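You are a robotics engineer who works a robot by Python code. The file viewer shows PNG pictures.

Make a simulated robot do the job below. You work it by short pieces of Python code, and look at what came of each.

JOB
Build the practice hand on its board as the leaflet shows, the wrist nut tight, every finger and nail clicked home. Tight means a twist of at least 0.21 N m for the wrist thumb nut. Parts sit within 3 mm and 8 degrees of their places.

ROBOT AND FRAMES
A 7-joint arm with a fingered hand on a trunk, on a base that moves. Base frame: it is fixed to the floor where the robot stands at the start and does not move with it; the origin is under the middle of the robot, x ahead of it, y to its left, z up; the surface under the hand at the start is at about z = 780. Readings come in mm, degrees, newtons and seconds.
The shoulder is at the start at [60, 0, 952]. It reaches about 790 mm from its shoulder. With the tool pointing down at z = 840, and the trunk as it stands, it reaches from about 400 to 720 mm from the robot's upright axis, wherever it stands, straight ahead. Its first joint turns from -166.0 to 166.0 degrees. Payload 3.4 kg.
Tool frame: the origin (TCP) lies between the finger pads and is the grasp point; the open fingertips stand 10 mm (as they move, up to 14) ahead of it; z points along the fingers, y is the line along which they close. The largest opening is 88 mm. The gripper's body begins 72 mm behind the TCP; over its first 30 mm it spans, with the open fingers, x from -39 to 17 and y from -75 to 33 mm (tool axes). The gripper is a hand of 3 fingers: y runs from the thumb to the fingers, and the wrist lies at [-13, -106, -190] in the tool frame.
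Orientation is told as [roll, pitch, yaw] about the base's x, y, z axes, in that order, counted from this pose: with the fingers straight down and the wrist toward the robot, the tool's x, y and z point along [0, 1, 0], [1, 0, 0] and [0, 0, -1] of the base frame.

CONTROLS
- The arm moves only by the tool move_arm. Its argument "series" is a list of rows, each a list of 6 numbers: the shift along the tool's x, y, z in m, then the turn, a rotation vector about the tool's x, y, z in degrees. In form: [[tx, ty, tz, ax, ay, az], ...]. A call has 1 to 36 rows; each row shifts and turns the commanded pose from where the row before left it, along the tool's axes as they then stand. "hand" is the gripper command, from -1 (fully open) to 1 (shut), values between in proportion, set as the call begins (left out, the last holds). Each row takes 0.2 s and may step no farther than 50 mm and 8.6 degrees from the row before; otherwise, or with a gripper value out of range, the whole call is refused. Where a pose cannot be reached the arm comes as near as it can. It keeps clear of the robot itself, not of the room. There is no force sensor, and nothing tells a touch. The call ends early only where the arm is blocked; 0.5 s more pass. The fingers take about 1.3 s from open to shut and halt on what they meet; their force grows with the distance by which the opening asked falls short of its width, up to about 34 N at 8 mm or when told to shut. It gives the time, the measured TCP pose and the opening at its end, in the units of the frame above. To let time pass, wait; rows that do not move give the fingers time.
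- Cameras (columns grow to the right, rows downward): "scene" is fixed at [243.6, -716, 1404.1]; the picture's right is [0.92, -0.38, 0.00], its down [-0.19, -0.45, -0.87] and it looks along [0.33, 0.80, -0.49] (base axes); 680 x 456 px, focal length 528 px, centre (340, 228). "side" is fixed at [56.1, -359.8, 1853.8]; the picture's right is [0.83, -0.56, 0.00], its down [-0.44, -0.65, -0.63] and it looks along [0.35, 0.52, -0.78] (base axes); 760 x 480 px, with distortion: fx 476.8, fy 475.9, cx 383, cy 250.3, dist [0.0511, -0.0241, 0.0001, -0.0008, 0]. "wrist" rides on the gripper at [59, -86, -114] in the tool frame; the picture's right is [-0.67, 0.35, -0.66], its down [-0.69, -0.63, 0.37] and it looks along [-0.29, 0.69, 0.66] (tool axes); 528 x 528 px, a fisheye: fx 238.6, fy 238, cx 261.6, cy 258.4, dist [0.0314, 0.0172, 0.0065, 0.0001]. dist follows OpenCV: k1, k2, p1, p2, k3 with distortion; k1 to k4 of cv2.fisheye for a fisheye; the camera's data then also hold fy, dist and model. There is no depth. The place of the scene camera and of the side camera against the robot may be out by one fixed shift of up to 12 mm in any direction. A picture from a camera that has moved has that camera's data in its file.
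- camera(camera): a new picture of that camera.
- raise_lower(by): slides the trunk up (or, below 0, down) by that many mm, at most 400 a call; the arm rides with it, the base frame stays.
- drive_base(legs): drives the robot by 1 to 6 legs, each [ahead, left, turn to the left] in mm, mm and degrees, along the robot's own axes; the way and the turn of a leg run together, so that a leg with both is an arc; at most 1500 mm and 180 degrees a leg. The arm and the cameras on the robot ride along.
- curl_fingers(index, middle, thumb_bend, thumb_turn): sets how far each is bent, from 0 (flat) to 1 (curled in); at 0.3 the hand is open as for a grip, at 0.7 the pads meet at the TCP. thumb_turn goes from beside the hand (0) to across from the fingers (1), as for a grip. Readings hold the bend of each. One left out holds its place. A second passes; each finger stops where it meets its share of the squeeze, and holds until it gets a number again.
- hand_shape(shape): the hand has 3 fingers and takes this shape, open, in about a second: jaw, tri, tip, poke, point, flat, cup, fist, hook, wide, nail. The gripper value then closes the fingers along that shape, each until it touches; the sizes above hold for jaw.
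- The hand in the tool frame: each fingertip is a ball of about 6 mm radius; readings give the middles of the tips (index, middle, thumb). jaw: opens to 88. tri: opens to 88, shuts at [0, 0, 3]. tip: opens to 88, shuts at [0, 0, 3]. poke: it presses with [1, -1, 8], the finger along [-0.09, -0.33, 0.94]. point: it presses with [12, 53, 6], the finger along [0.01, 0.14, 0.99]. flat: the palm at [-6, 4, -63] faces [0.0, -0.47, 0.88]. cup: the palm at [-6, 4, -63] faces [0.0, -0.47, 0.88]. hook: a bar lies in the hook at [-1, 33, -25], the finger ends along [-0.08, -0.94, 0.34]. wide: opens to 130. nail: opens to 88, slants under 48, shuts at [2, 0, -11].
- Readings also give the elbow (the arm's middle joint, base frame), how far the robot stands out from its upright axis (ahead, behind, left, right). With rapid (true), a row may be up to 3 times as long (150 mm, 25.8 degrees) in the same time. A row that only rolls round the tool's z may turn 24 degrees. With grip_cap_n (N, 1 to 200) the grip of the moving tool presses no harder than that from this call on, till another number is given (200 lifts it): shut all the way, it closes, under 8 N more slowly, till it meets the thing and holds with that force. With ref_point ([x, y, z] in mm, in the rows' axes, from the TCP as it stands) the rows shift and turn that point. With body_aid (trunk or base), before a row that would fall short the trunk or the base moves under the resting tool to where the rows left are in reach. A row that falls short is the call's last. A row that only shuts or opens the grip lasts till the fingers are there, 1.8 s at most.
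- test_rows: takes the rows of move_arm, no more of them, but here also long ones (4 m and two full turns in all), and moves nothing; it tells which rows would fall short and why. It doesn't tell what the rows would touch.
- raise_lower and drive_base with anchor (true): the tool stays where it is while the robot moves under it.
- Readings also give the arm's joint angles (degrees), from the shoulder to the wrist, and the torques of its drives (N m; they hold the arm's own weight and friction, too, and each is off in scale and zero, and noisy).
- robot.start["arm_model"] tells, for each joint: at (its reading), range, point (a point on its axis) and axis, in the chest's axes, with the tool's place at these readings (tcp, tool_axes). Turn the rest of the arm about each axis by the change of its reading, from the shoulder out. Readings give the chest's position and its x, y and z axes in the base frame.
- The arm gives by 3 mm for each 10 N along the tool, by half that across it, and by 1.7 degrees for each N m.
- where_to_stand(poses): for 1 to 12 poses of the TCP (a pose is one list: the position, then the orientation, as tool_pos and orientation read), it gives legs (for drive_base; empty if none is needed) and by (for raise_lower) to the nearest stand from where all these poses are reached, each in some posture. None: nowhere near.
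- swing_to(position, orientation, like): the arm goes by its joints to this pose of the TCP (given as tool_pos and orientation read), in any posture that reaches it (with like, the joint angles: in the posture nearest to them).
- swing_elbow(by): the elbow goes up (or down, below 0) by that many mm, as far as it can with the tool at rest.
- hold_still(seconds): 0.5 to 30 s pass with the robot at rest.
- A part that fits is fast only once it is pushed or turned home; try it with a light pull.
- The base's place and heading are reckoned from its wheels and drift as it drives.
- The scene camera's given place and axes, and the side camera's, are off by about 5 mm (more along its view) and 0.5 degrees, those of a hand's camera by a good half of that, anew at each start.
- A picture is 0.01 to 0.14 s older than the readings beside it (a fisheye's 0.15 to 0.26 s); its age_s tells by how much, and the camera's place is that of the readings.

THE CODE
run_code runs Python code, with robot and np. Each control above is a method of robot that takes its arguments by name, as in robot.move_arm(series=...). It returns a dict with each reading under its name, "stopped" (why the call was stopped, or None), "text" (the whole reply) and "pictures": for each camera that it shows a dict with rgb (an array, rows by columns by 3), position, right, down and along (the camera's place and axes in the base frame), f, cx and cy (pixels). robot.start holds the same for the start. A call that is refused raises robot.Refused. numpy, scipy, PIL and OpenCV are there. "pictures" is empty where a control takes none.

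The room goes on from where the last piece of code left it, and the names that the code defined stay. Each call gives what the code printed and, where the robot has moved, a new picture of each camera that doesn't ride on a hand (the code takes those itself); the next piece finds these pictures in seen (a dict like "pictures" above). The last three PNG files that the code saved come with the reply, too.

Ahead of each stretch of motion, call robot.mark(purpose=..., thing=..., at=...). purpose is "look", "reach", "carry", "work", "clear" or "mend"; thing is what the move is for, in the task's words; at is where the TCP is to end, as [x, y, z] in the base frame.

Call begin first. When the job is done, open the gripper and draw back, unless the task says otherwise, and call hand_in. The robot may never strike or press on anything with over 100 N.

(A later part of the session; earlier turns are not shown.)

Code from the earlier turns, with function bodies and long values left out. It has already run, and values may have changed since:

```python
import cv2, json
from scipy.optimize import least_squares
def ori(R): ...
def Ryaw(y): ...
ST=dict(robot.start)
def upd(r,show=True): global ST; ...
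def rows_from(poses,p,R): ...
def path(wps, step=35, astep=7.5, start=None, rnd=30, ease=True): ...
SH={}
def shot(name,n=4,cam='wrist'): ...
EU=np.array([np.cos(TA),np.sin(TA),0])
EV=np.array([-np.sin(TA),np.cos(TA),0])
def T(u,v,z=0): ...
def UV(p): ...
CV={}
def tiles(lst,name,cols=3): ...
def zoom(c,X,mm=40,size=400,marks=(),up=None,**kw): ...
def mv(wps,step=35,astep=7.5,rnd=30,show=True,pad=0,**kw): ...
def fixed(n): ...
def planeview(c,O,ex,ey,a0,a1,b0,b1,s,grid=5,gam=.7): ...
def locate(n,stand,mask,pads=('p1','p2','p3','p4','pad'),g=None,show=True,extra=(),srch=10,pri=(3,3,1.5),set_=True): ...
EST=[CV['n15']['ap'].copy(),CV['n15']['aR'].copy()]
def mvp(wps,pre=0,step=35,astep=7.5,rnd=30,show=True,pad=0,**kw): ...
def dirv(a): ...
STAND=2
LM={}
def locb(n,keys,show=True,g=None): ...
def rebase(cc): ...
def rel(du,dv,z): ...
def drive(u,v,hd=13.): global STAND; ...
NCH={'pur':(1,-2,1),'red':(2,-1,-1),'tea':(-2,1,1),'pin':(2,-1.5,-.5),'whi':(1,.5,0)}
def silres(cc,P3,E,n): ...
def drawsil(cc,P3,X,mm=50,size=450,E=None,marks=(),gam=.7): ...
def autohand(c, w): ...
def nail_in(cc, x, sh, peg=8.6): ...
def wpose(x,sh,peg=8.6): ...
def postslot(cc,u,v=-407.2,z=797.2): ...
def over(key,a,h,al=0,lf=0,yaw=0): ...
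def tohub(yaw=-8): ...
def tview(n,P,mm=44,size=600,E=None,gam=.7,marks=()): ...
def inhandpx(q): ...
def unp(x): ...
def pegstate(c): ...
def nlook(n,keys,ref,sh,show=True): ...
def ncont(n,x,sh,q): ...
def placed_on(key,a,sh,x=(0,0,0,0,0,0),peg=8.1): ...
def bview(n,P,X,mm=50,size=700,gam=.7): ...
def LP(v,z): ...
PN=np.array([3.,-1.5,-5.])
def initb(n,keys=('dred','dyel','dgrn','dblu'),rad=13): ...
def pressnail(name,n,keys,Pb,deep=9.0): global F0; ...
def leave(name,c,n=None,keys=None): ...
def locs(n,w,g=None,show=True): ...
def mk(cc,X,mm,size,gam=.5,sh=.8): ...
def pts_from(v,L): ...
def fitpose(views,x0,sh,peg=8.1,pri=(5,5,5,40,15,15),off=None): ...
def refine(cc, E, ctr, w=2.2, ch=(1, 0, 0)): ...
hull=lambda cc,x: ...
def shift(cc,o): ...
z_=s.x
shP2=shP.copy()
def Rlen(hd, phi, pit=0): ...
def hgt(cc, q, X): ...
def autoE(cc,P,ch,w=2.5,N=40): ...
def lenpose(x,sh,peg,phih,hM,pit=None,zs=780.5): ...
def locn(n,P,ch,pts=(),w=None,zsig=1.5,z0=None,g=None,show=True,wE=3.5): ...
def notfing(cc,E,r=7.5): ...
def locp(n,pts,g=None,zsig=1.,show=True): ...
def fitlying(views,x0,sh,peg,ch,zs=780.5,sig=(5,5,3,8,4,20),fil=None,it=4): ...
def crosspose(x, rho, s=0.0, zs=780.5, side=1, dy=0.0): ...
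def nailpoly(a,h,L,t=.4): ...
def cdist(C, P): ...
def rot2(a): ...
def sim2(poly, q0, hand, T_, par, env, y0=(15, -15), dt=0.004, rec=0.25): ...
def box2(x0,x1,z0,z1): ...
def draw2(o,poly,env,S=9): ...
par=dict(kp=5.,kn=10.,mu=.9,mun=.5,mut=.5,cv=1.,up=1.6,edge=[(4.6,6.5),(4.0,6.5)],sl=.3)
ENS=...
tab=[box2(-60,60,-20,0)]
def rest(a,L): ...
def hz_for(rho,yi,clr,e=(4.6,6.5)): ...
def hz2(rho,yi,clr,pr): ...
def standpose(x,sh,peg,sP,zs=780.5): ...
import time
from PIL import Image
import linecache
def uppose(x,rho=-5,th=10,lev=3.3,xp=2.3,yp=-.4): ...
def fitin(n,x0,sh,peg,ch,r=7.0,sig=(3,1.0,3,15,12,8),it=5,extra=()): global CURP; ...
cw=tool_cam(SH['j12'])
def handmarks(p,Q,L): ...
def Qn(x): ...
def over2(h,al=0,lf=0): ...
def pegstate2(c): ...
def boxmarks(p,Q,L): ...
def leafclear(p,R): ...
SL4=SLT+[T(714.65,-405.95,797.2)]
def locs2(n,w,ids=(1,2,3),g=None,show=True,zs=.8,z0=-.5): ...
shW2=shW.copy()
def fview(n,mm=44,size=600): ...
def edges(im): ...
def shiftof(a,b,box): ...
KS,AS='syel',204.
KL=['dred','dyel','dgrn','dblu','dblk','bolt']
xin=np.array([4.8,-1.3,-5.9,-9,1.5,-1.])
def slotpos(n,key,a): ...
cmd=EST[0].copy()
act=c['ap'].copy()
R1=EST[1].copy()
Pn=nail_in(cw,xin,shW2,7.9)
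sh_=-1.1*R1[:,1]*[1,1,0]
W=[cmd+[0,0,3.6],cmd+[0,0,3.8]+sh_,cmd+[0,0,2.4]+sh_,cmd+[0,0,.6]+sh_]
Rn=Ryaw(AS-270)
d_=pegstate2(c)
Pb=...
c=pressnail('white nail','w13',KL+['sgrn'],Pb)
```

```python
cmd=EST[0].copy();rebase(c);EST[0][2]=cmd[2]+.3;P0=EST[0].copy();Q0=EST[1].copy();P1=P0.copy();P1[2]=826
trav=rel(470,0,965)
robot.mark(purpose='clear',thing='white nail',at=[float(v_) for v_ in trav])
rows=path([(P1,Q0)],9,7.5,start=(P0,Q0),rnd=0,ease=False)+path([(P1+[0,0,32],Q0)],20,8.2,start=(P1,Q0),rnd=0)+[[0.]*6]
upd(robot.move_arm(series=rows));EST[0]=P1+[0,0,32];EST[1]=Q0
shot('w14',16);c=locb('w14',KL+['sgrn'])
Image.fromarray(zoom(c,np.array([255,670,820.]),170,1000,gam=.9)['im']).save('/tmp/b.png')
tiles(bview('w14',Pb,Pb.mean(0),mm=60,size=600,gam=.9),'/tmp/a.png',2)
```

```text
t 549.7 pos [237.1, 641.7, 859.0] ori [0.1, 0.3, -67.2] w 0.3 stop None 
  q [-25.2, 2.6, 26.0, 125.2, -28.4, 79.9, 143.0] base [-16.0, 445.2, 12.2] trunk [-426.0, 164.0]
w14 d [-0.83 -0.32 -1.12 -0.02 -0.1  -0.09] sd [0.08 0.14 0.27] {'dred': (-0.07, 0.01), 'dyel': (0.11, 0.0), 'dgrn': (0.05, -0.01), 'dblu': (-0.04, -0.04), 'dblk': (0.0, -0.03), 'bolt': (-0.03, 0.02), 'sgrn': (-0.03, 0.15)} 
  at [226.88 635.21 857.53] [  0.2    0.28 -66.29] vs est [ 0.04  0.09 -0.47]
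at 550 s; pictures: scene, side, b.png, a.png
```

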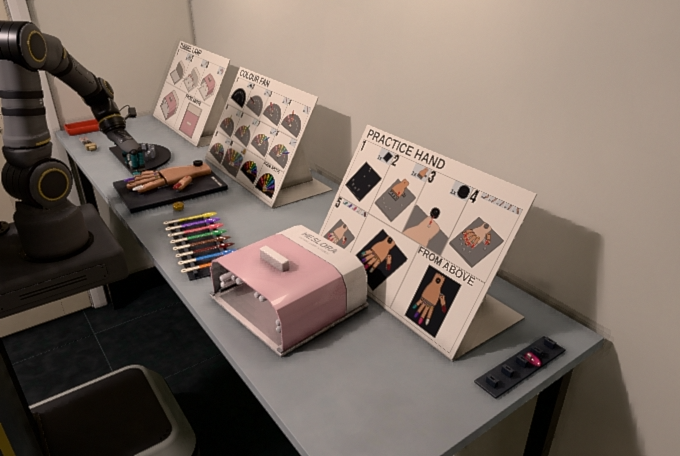

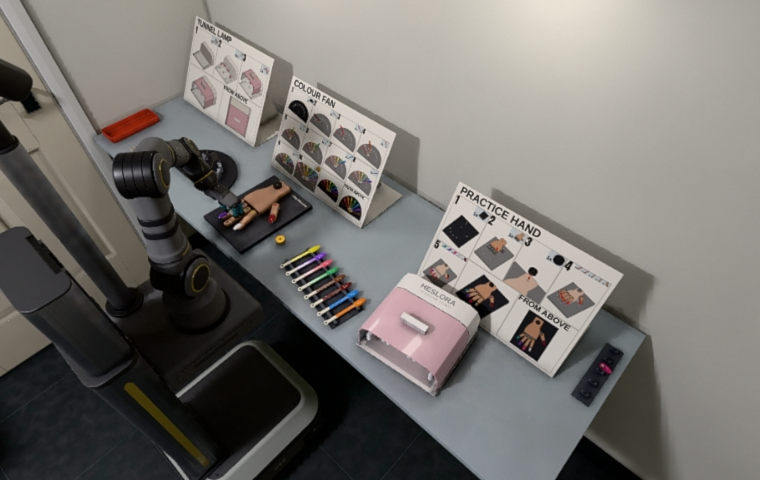

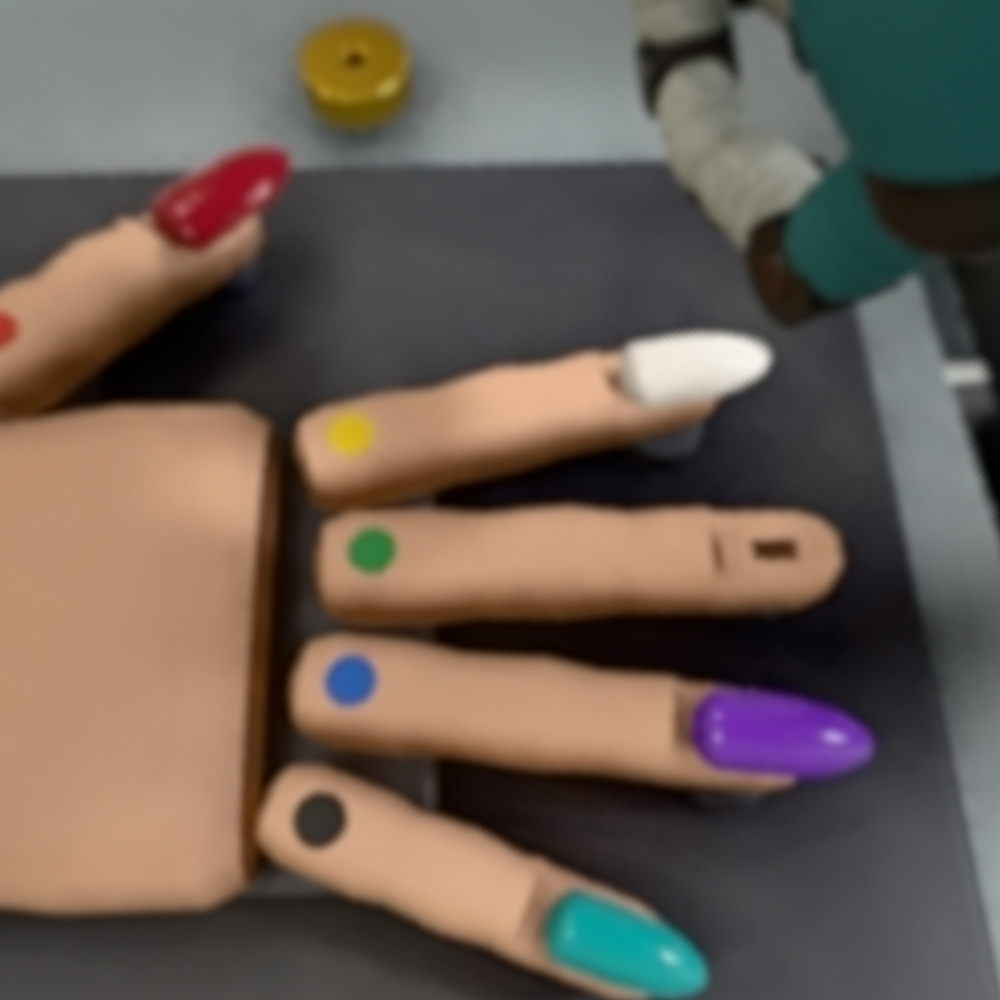

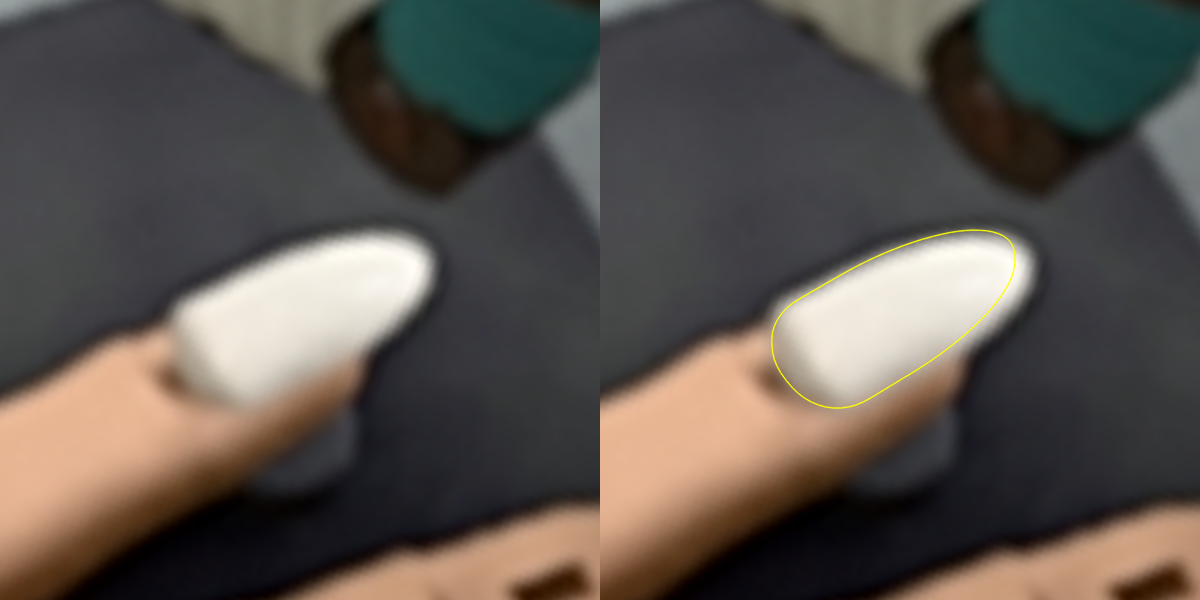

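```python
cW=c;P1W=P1.copy()
print(shP2,NCH['pin'],[k_ for k_ in CV if k_[0] in 'ij'])
xpk=np.array([697,-407,791,180,0,0.])
views=[(CV[n],.4,0.) for n in('w1','w2','w4')]+[(shift(fixed('scw0'),z_[5:7]),.4,.3),(shift(fixed('sdj13'),[.42,-.18]),.5,.3)]
for n in ('i5','i6','i7'):
    if n in CV: print(n,UV(CV[n]['ap']),ori(CV[n]['aR']))
xpk,vs=fitlying(views,xpk,shP2,8.,NCH['pin'],zs=786.7,sig=(5,5,3,10,8,20),it=5)
PP=wpose(xpk,shP2,8.);Xk=T(697,-412,792)
tiles([drawsil(cc,PP,Xk,50,600,E=E,gam=.7) for cc,E,w,so in vs]+[planeview(CV['w1'],T(697,-412,797.2),EU,EV,-25,25,-25,25,12,grid=5)],'/tmp/a.png',3)
```

```text
[29.23  7.34  3.87  0.06  6.43  2.22 11.25  0.45  0.92] (2, -1.5, -0.5) ['i0', 'i1', 'i2', 'i3', 'i4', 'i6', 'i5', 'j0', 'j1', 'j4', 'j5', 'j6', 'j7', 'j8', 'j9', 'j10']
i5 [ 712.15 -409.95  807.91] [ 0.08 -0.46 12.88]
i6 [ 450.66 -376.04  808.35] [  0.04  -0.05 -77.55]
pose [ 696.86 -403.71  796.05  198.82   -3.57   -6.68] sd [0.15 0.14 0.51 2.63 0.81 0.4 ] rms [0.33, 0.27, 0.24, 1.29, 0.6]
at 550 s; pictures: a.png
```

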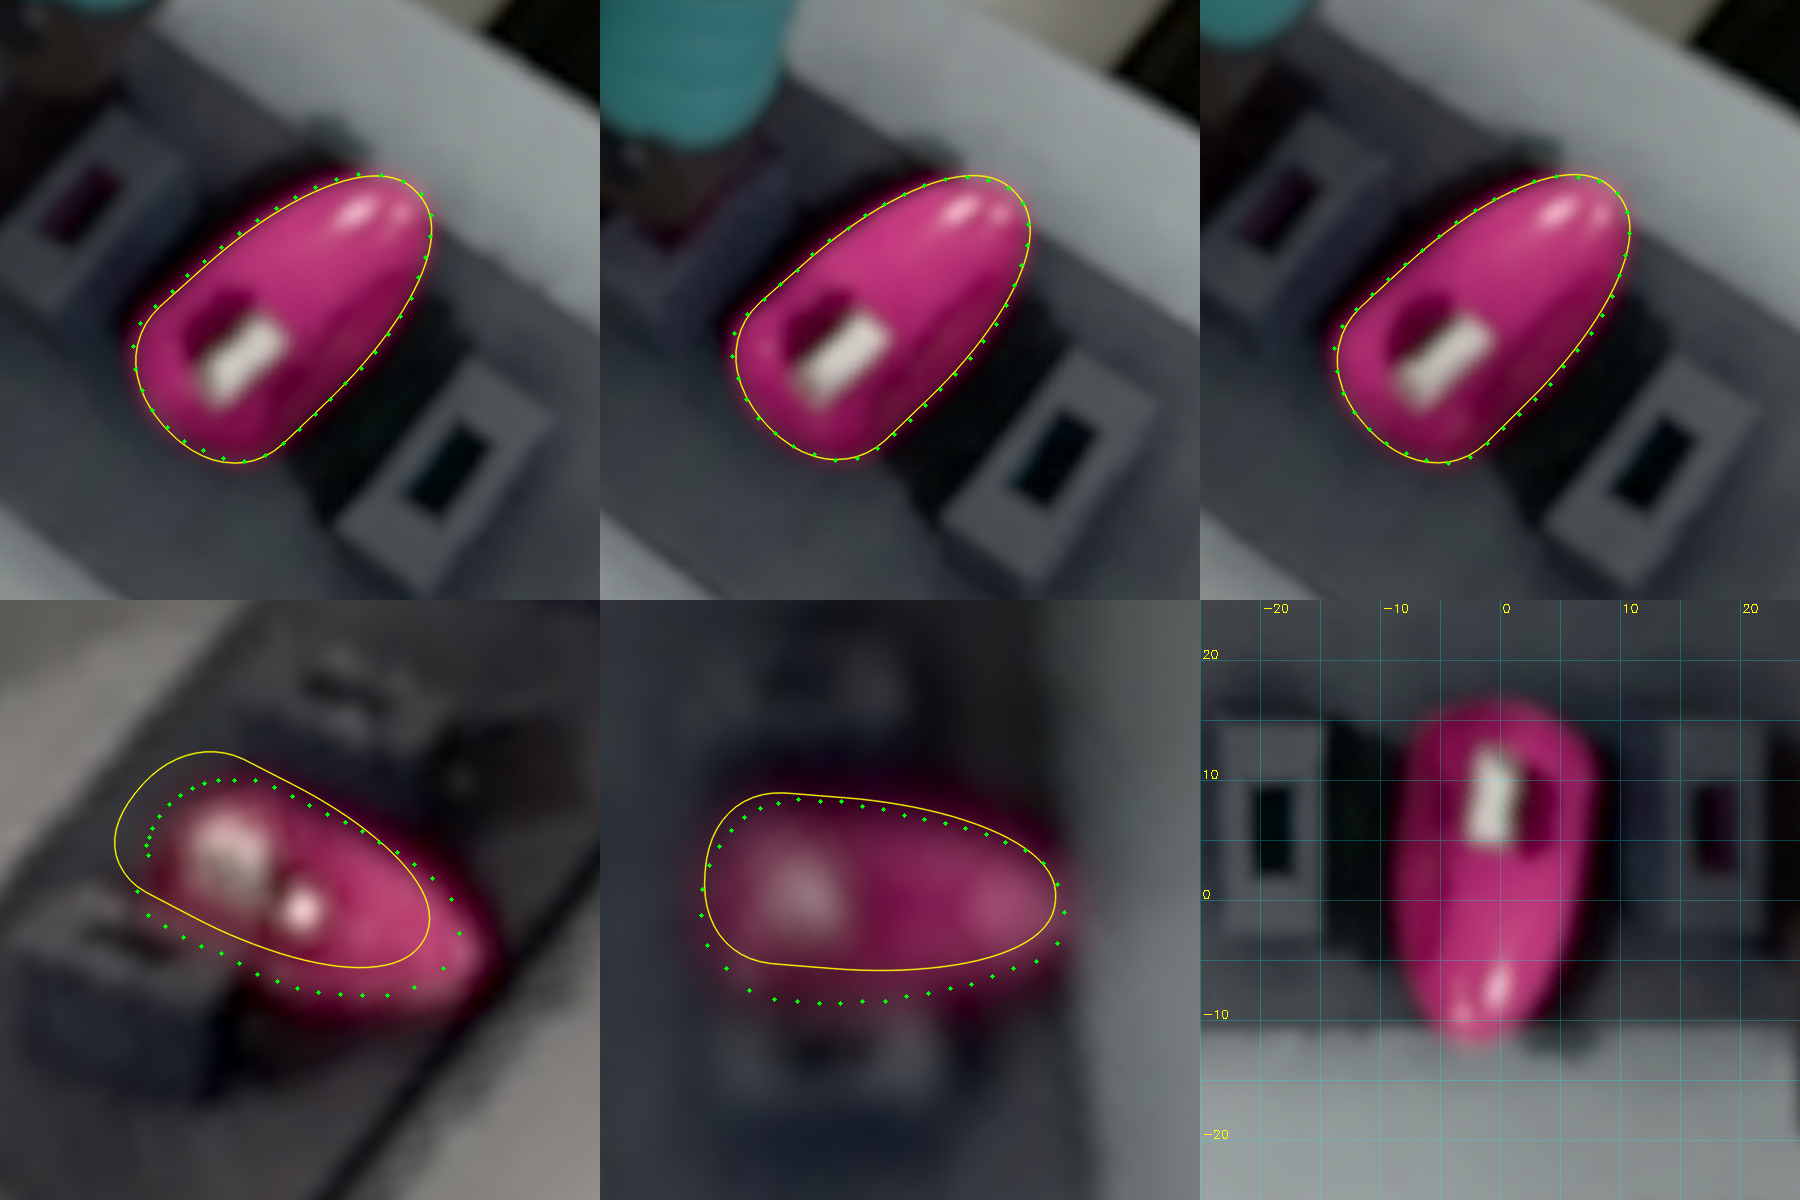

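```python
t0=time.time();OUT={}
plP=nailpoly(7.35,3.8,3.5)
for rho in(-12,-7,-2,3,8):
  for cap in(1.5,5):
    res=[]
    for k_,pr in enumerate(ENS):
        o=sim2(plP,[0,4.2,np.pi],lambda t:(0,hz2(rho,12,.25,pr)+np.clip(t-2.2,0,1)*6,rho,cap),3.3,pr,tab,y0=(15.,-15.),dt=.006,rec=.3);OUT[rho,cap,k_]=o
        res.append([(round(o[i][1][1],1),round(np.degrees(o[i][1][2])-180),round(o[i][2][0]-o[i][2][1]-12.7,1)) for i in(7,-1)])
    print(rho,cap,str(res).replace('np.float64',''))
print(time.time()-t0)
tiles([draw2(OUT[rho,5,0][i],plP,tab) for rho in(-12,-7,-2,3,8) for i in(1,2,4,7,-1)],'/tmp/a.png',5)
```

```text
-12 1.5 [[((4.7), -11, (9.9)), ((11.6), -20, (9.2))], [((8.7), -45, (6.5)), ((20.1), -87, (1.8))], [((4.6), -4, (10.4)), ((10.7), -5, (10.3))]]
-12 5 [[((7.1), -38, (6.3)), ((16.7), -62, (3.6))], [((15.5), -104, (-0.1)), ((15.7), -209, (-11.3))], [((5.1), -8, (8.9)), ((13.4), -35, (7.0))]]
-7 1.5 [[((6.0), -36, (8.0)), ((12.9), -42, (7.4))], [((9.7), -62, (5.1)), ((20.7), -109, (0.1))], [((4.7), -17, (10.0)), ((12.8), -39, (7.6))]]
-7 5 [[((7.4), -48, (5.8)), ((17.2), -74, (2.9))], [((15.1), -117, (-0.9)), ((13.2), -218, (-11.7))], [((7.9), -49, (5.8)), ((21.8), -134, (-2.8))]]
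-2 1.5 [[((4.2), 5, (10.6)), ((9.0), -5, (9.1))], [((4.3), 8, (10.6)), ((8.9), -4, (9.1))], [((4.2), 0, (11.5)), ((8.8), -3, (9.5))]]
-2 5 [[((4.1), -4, (8.3)), ((9.2), -6, (8.1))], [((4.1), 0, (8.7)), ((9.1), -5, (8.1))], [((4.1), 4, (9.2)), ((8.9), -3, (8.5))]]
3 1.5 [[((4.2), -7, (9.8)), ((9.6), -10, (9.1))], [((4.2), -5, (9.9)), ((9.6), -9, (9.1))], [((4.2), -2, (10.4)), ((9.4), -8, (9.5))]]
3 5 [[((4.3), -11, (7.7)), ((9.9), -11, (8.1))], [((4.2), -10, (7.7)), ((9.8), -10, (8.1))], [((4.1), -7, (8.4)), ((9.7), -9, (8.4))]]
8 1.5 [[((4.2), -8, (4.6)), ((10.0), -9, (4.4))], [((4.2), -7, (4.7)), ((8.5), 8, (3.9))], [((4.2), 6, (6.8)), ((8.9), 1, (4.9))]]
8 5 [[((4.3), -10, (3.0)), ((8.8), 2, (3.1))], [((4.2), -8, (3.1)), ((8.6), 6, (3.2))], [((4.0), 0, (4.6)), ((8.9), -1, (3.6))]]
25.712592601776123
at 550 s; pictures: a.png
```

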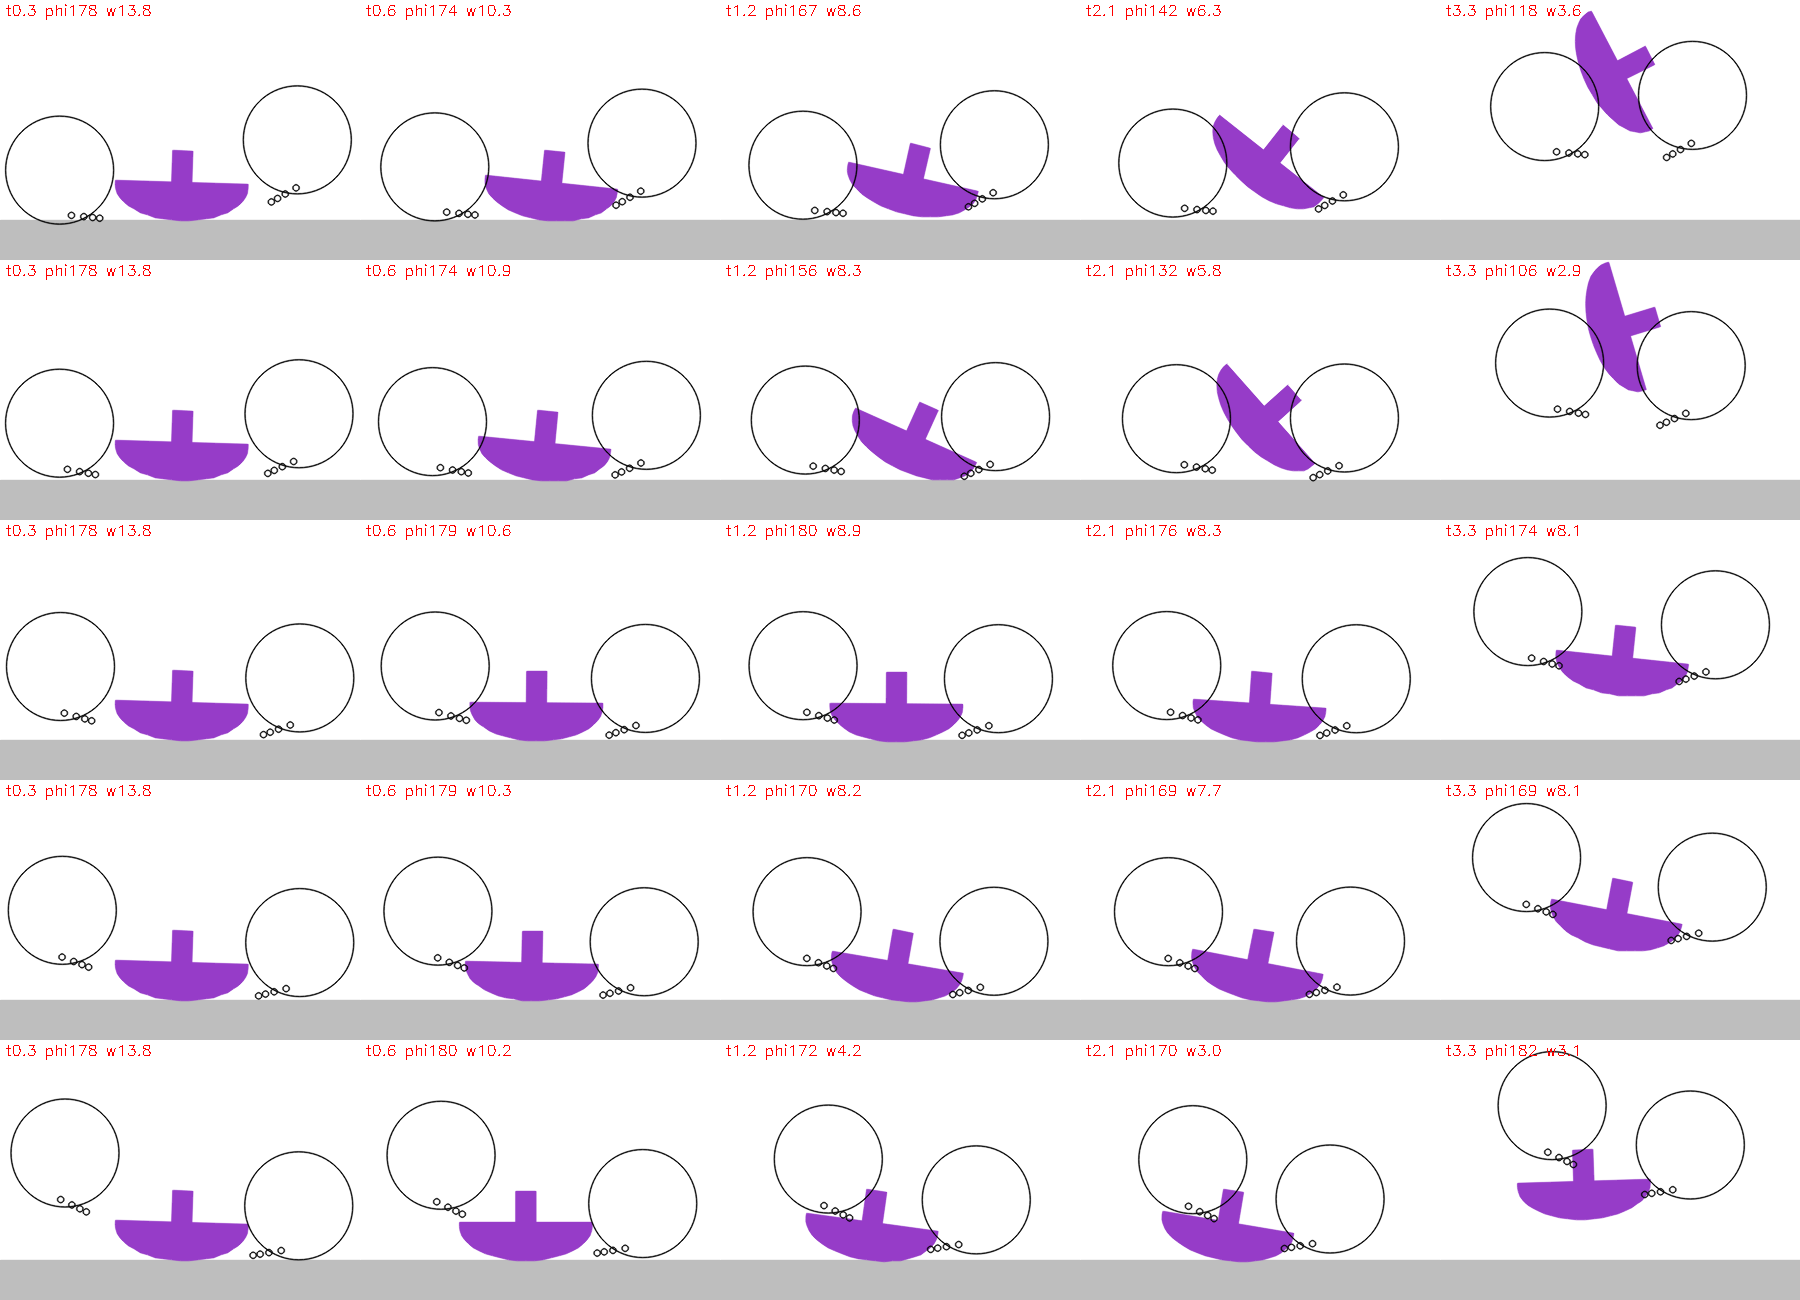

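```python
src=''.join(linecache.getlines('code326'));i0=src.index('def sim2');i1=src.index('def box2');s2=src[i0:i1].replace('def sim2','def sim3')
s2=s2.replace("else: K[3+f_,3+f_]=cap/6.;g[3+f_]=-sg*cap","else:\n                F_=np.clip(4.25*(y[0]-y[1]-12.7-cap[1]),-cap[0],cap[0]);K[3+f_,3+f_]=cap[0]/par.get('vmax',6.);g[3+f_]=-sg*F_-par.get('kc',.15)*(y[0]+y[1])")
exec(s2)
ENS2=[dict(par,mu=mu,mun=mn,cv=cv,up=up,edge=[e0,e1],sl=sl,mut=mt) for mu,mn,cv,up,e0,e1,sl,mt in[(.45,.45,.3,2.2,(4.6,6.5),(3.6,6.5),.3,.5),(.9,.5,.05,2.0,(4.6,6.5),(3.6,6.5),.3,.5),(.3,.3,1.,1.4,(4.6,6.5),(4.,6.5),.3,.5),(1.,.3,.5,1.5,(5.2,6.2),(5.2,6.2),.2,.8),(.8,.8,.15,1.2,(4.2,6.5),(4.2,6.5),.6,.8)]]
def hz3(rho,yi,clr,pr):
    r=np.radians(rho);c_,s_=np.cos(r),np.sin(r);e0,e1=pr['edge'];up=pr['up']
    pts=[(yi-e0[0],-e0[1],0),(yi,0,6),(-yi+e1[0],up-e1[1],0),(-yi,up,6),(yi+14.5,3,5.5),(-yi-17.5,3.5,5.5)]
    return clr-min(z*c_-y*s_-rr for y,z,rr in pts)
t0=time.time();OUT={}
for nm,pl in(('peg',plP),('nopeg',plP[:1])):
 for rho in(-7,-11):
  for cap in([6,2.],[12,1.5]):
    res=[]
    for k_,pr in enumerate(ENS2):
        o=sim3(pl,[0,4.2,np.pi],lambda t:(0,hz3(rho,13,.2,pr),rho,cap),3.0,pr,tab,y0=(15.,-15.),dt=.007,rec=.35);OUT[nm,rho,cap[0],k_]=o
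        res.append([(round(o[i][1][1]),round(180-np.degrees(o[i][1][2]))) for i in(4,-1)])
    print(nm,rho,cap,str(res).replace('np.float64',''))
print(time.time()-t0)
tiles([draw2(OUT[nm,rho,12,k_][-1],pl,tab) for nm,pl in(('peg',plP),('nopeg',plP[:1])) for rho in(-7,-11) for k_ in range(5)],'/tmp/a.png',5)
```

```text
peg -7 [6, 2.0] [[(6, 30), (11, 70)], [(10, 65), (14, 93)], [(5, 17), (14, 90)], [(4, 10), (7, 43)], [(7, 37), (14, 86)]]
peg -7 [12, 1.5] [[(6, 36), (13, 84)], [(11, 72), (14, 98)], [(7, 35), (14, 96)], [(5, 10), (10, 61)], [(8, 48), (14, 92)]]
peg -11 [6, 2.0] [[(5, -3), (5, -3)], [(5, -4), (5, -4)], [(5, -5), (5, -5)], [(4, 17), (4, 17)], [(5, -5), (5, -5)]]
peg -11 [12, 1.5] [[(5, -2), (6, -1)], [(5, -3), (6, -5)], [(5, -4), (5, -4)], [(4, 19), (5, 22)], [(5, -4), (5, -4)]]
nopeg -7 [6, 2.0] [[(6, 31), (7, 90)], [(7, 76), (8, 93)], [(5, 17), (7, 82)], [(4, 10), (8, 54)], [(7, 43), (7, 86)]]
nopeg -7 [12, 1.5] [[(7, 48), (7, 92)], [(7, 79), (10, 96)], [(7, 35), (8, 89)], [(5, 10), (8, 84)], [(8, 58), (7, 87)]]
nopeg -11 [6, 2.0] [[(5, -3), (5, -3)], [(5, -4), (5, -4)], [(5, -5), (5, -5)], [(5, 21), (5, 22)], [(5, -5), (5, -5)]]
nopeg -11 [12, 1.5] [[(5, -2), (6, -1)], [(5, -3), (6, -5)], [(5, -4), (5, -4)], [(5, 23), (5, 22)], [(5, -4), (5, -4)]]
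25.15461778640747
at 550 s; pictures: a.png
```

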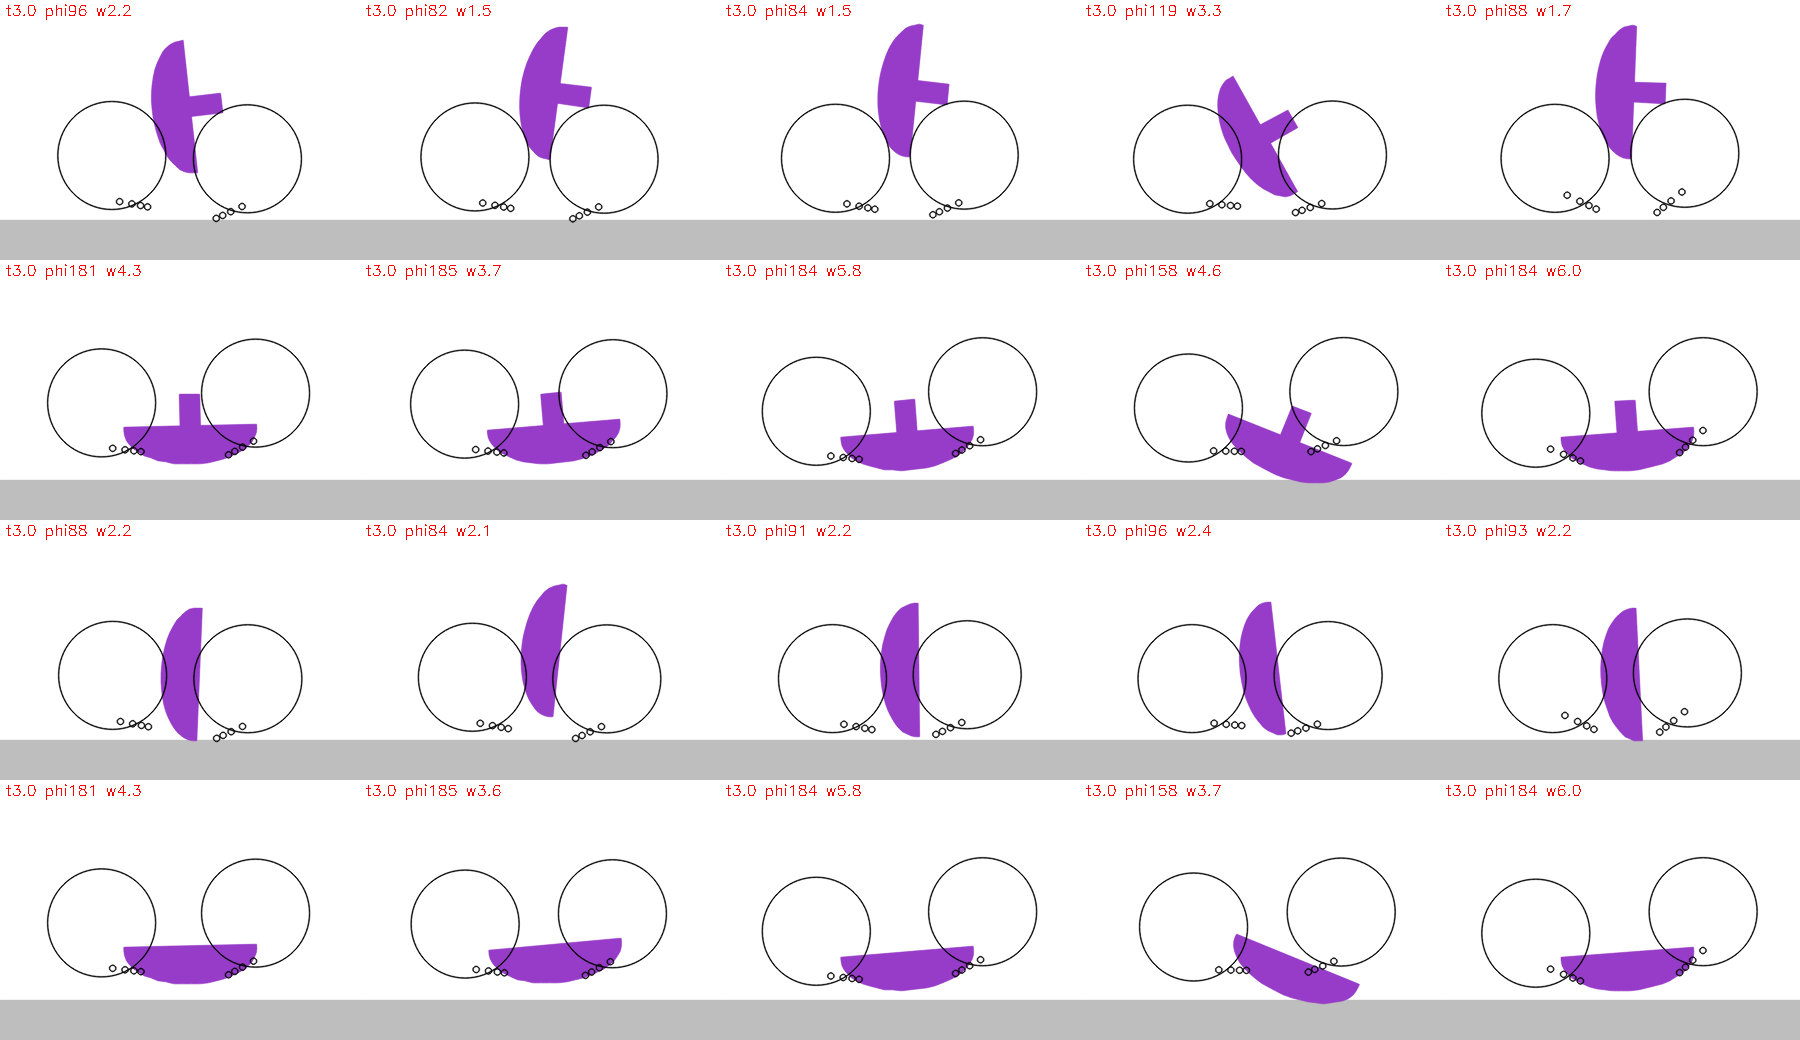

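```python
t0=time.time();OUT={}
plN=nailpoly(7.0,3.5,3.5)[:1]
for drag in(0,6):
 for rho in(-7,-3):
  for clr in(.1,.7,1.3):
    res=[]
    for k_,pr in enumerate(ENS2):
        o=sim3(plN,[0,3.9,np.pi],lambda t:(drag*np.clip(t-.4,0,9),hz3(rho,13,clr,pr),rho,[8,2.]),3.0,pr,tab,y0=(15.,-15.),dt=.007,rec=.35);OUT[drag,rho,clr,k_]=o
        res.append([(round(o[i][1][1]),round(180-np.degrees(o[i][1][2]))) for i in(4,-1)])
    print(drag,rho,clr,str(res).replace('np.float64',''))
print(time.time()-t0)
```

```text
0 -7 0.1 [[(5, 30), (7, 88)], [(7, 73), (7, 92)], [(4, 14), (7, 86)], [(4, 5), (4, 4)], [(7, 40), (7, 86)]]
0 -7 0.7 [[(4, 4), (4, 3)], [(4, 2), (4, 2)], [(4, 2), (4, 0)], [(4, 3), (4, 3)], [(4, 0), (4, 0)]]
0 -7 1.3 [[(4, 2), (4, 2)], [(4, 1), (4, 1)], [(4, -1), (4, -1)], [(5, 3), (5, 3)], [(4, 0), (4, 0)]]
0 -3 0.1 [[(4, 5), (4, 7)], [(4, 5), (4, 5)], [(4, -2), (4, 4)], [(4, 8), (7, 63)], [(6, 49), (7, 92)]]
0 -3 0.7 [[(4, 6), (4, 6)], [(4, 5), (4, 5)], [(4, 6), (4, 4)], [(4, 7), (4, 7)], [(4, 4), (4, 4)]]
0 -3 1.3 [[(4, 6), (4, 6)], [(4, 5), (4, 5)], [(4, 3), (4, 3)], [(4, 7), (5, 7)], [(4, 4), (4, 4)]]
6 -7 0.1 [[(6, 37), (7, 92)], [(7, 72), (8, 92)], [(5, 19), (7, 90)], [(4, 9), (8, 60)], [(7, 42), (7, 87)]]
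6 -7 0.7 [[(4, 5), (4, 5)], [(4, 2), (4, 2)], [(4, 3), (4, 1)], [(4, 3), (4, 3)], [(4, 1), (4, 0)]]
6 -7 1.3 [[(4, 2), (4, 2)], [(4, 1), (4, 1)], [(4, -1), (4, -1)], [(5, 3), (5, 3)], [(4, 0), (4, 0)]]
6 -3 0.1 [[(4, 4), (4, 8)], [(4, 4), (4, 5)], [(4, 15), (7, 94)], [(4, 10), (7, 72)], [(7, 52), (7, 92)]]
6 -3 0.7 [[(4, 8), (4, 7)], [(4, 6), (4, 6)], [(4, 4), (4, 5)], [(4, 8), (4, 7)], [(4, 4), (4, 5)]]
6 -3 1.3 [[(4, 6), (4, 6)], [(4, 5), (4, 5)], [(4, 3), (4, 3)], [(4, 7), (5, 7)], [(4, 4), (4, 4)]]
32.30963325500488
at 550 s; pictures: none, as the robot has not moved
```

```python
t0=time.time();OUT={}
plN=nailpoly(6.7,3.3,3.5)[:1]
for rho in(-8,-5):
  for hr in(5.2,6.2,7.2):
    res=[]
    for k_,pr in enumerate(ENS2):
        sup=[box2(-60,60,-20,hr-3.7)]
        o=sim3(plN,[0,hr,np.pi],lambda t:(0,hz3(rho,13,.6,pr),rho,[6,1.5]),3.0,pr,sup,y0=(15.,-15.),dt=.007,rec=.35);OUT[rho,hr,k_]=o
        res.append([(round(o[i][1][1]),round(180-np.degrees(o[i][1][2]))) for i in(4,-1)])
    print(rho,hr,str(res).replace('np.float64',''))
print(time.time()-t0)
Ev=[(cc,E) for cc,E,w,so in vs[:3]];x0=np.array([697,-407,790.8,180,0,-6.])
for it in range(3):
    def f(z):
        sh=shP2.copy();sh[0]*=z[6];sh[1]*=z[7];P=wpose(z[:6],sh,8.)
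        return np.r_[np.concatenate([(silres(cc,P,E,None)-.5)/.4 for cc,E in Ev]),(z[:6]-x0)/[5,5,3,2,3,20],(P[:,2].min()-786.7)/.1,(z[6:]-1)/.1]
    s=least_squares(f,np.r_[x0,1,1],loss='soft_l1');shP3=shP2.copy();shP3[0]*=s.x[6];shP3[1]*=s.x[7];xpk=s.x[:6];PP=wpose(xpk,shP3,8.)
    Ev=[(cc,autoE(cc,PP,NCH['pin'],w=3.5)) for cc,E in Ev]
print(s.x,shP3)
tiles([drawsil(k_,PP,Xk,50,600,gam=.7) for k_ in(CV['w1'],shift(fixed('scw0'),z_[5:7]),shift(fixed('sdj13'),[.42,-.18]))]+[planeview(CV['w1'],T(697,-412,786.7),EU,EV,-25,25,-20,30,12,grid=5),planeview(CV['w1'],T(697,-412,790.8),EU,EV,-25,25,-20,30,12,grid=5)],'/tmp/a.png',3)
```

```text
-8 5.2 [[(7, 47), (8, 89)], [(8, 70), (9, 93)], [(8, 73), (8, 83)], [(6, 19), (8, 80)], [(8, 50), (8, 88)]]
-8 6.2 [[(8, 46), (9, 93)], [(9, 77), (13, 102)], [(9, 80), (9, 90)], [(7, 26), (9, 73)], [(8, 54), (10, 89)]]
-8 7.2 [[(9, 49), (11, 95)], [(10, 78), (13, 103)], [(8, 25), (10, 92)], [(8, 24), (10, 89)], [(10, 66), (11, 94)]]
-5 5.2 [[(6, 25), (8, 94)], [(8, 71), (11, 102)], [(7, 37), (8, 90)], [(6, 18), (8, 69)], [(7, 51), (8, 92)]]
-5 6.2 [[(8, 38), (9, 98)], [(9, 76), (12, 105)], [(6, 8), (9, 93)], [(7, 18), (9, 89)], [(9, 59), (10, 95)]]
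-5 7.2 [[(8, 25), (10, 100)], [(10, 72), (13, 107)], [(7, 6), (10, 97)], [(7, 13), (10, 94)], [(10, 60), (11, 99)]]
16.664341926574707
[ 698.34 -405.3   790.71  181.21    1.91   -7.37    0.98    1.06] [28.77  7.77  3.87  0.06  6.43  2.22 11.25  0.45  0.92]
at 550 s; pictures: a.png
```

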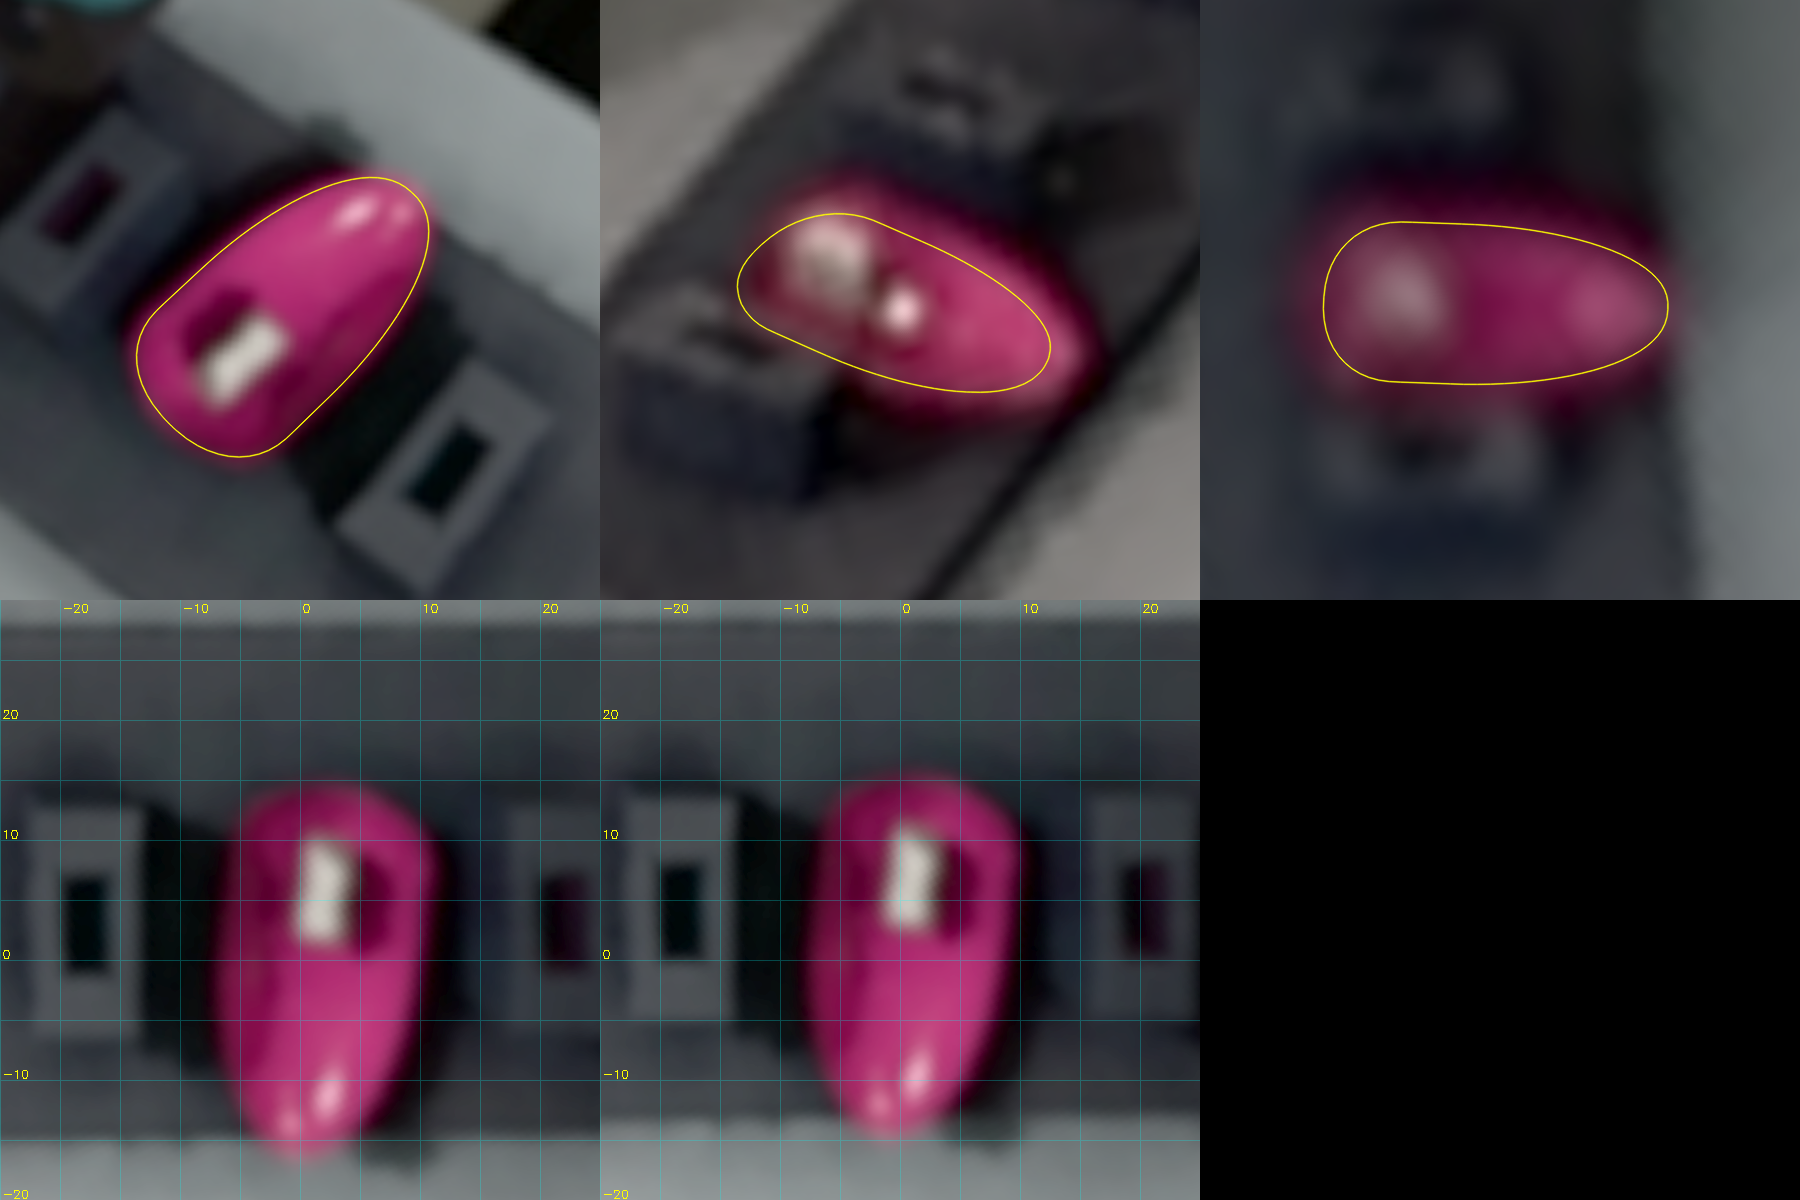

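```python
rebase(cW)
mv([(P1W+[30,-25,88],Ryaw(-48)),(trav,-15)],step=45,astep=8.2,rnd=25)
hdp=283+xpk[5];Xs=T(*xpk[:3])+(18.3-8)*dirv(hdp);print(UV(Xs))
robot.mark(purpose='mend',thing='pink nail',at=[float(v_) for v_ in Xs-Ryaw(13.)@np.array([12,53,6.])])
drive(52,-375)
upd(robot.hand_shape(shape='point'));print(ST['fingertips'])
shot('p0',16);shot('scp0',20,'scene');shot('sdp0',20,'side')
c0=locate('p0',STAND,autohand(SH['p0'],60),pads=(),pri=(15,15,2),srch=20,set_=False)
c0=locate('p0',STAND,autohand(SH['p0'],60),pads=(),pri=(15,15,2),srch=8,set_=False,g=(c0['ap'],c0['aR']))
SL5=SL4+[T(751.3,-405.9,797.2)]
tiles([drawsil(c0,PP,T(700,-410,798),170,800,marks=SL5),cv2.resize(SH['p0']['rgb'],(800,800),interpolation=cv2.INTER_CUBIC)],'/tmp/a.png',2)
```

```text
t 552.0 pos [444.5, 543.7, 965.4] ori [-0.4, 0.2, -15.8] w 0.3 stop None 
  q [-12.2, -5.8, -4.4, 113.2, -30.4, 45.8, 52.0] base [-16.0, 445.2, 12.2] trunk [-426.0, 164.0]
[ 697.02 -415.52  790.71]
t 556.3 pos [593.6, -247.1, 964.0] ori [-0.4, 0.1, -15.8] w 0.3 stop None 
  q [-12.2, -5.8, -4.4, 113.2, -30.5, 45.7, 52.1] base [136.3, -351.6, 12.0] trunk [-426.0, 164.0]
stand 11 [  44.76 -382.85] 13.002488209365973
t 557.9 pos [593.7, -247.2, 964.0] ori [-0.4, 0.1, -15.8] w 0.3 stop None 
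  q [-12.2, -5.8, -4.4, 113.2, -30.5, 45.7, 52.1] base [136.3, -351.4, 12.0] trunk [-426.0, 164.0]
[[11.7, 53.9, -1.3], [-8.2, -6.5, -46.1], [16.1, 28.0, -23.6]]
p0 n 0 [] med nan d [0. 0. 0. 0. 0. 0.] sd [15. 15.  2.] 
  at [ 585.33 -250.15  964.22] [ -0.36   0.11 -14.81] vs est [-2.26  7.17 -0.78]
p0 n 0 [] med nan d [0. 0. 0. 0. 0. 0.] sd [15. 15.  2.] 
  at [ 585.33 -250.15  964.22] [ -0.36   0.11 -14.81] vs est [-2.26  7.17 -0.78]
at 558 s; pictures: scene, side, a.png
```

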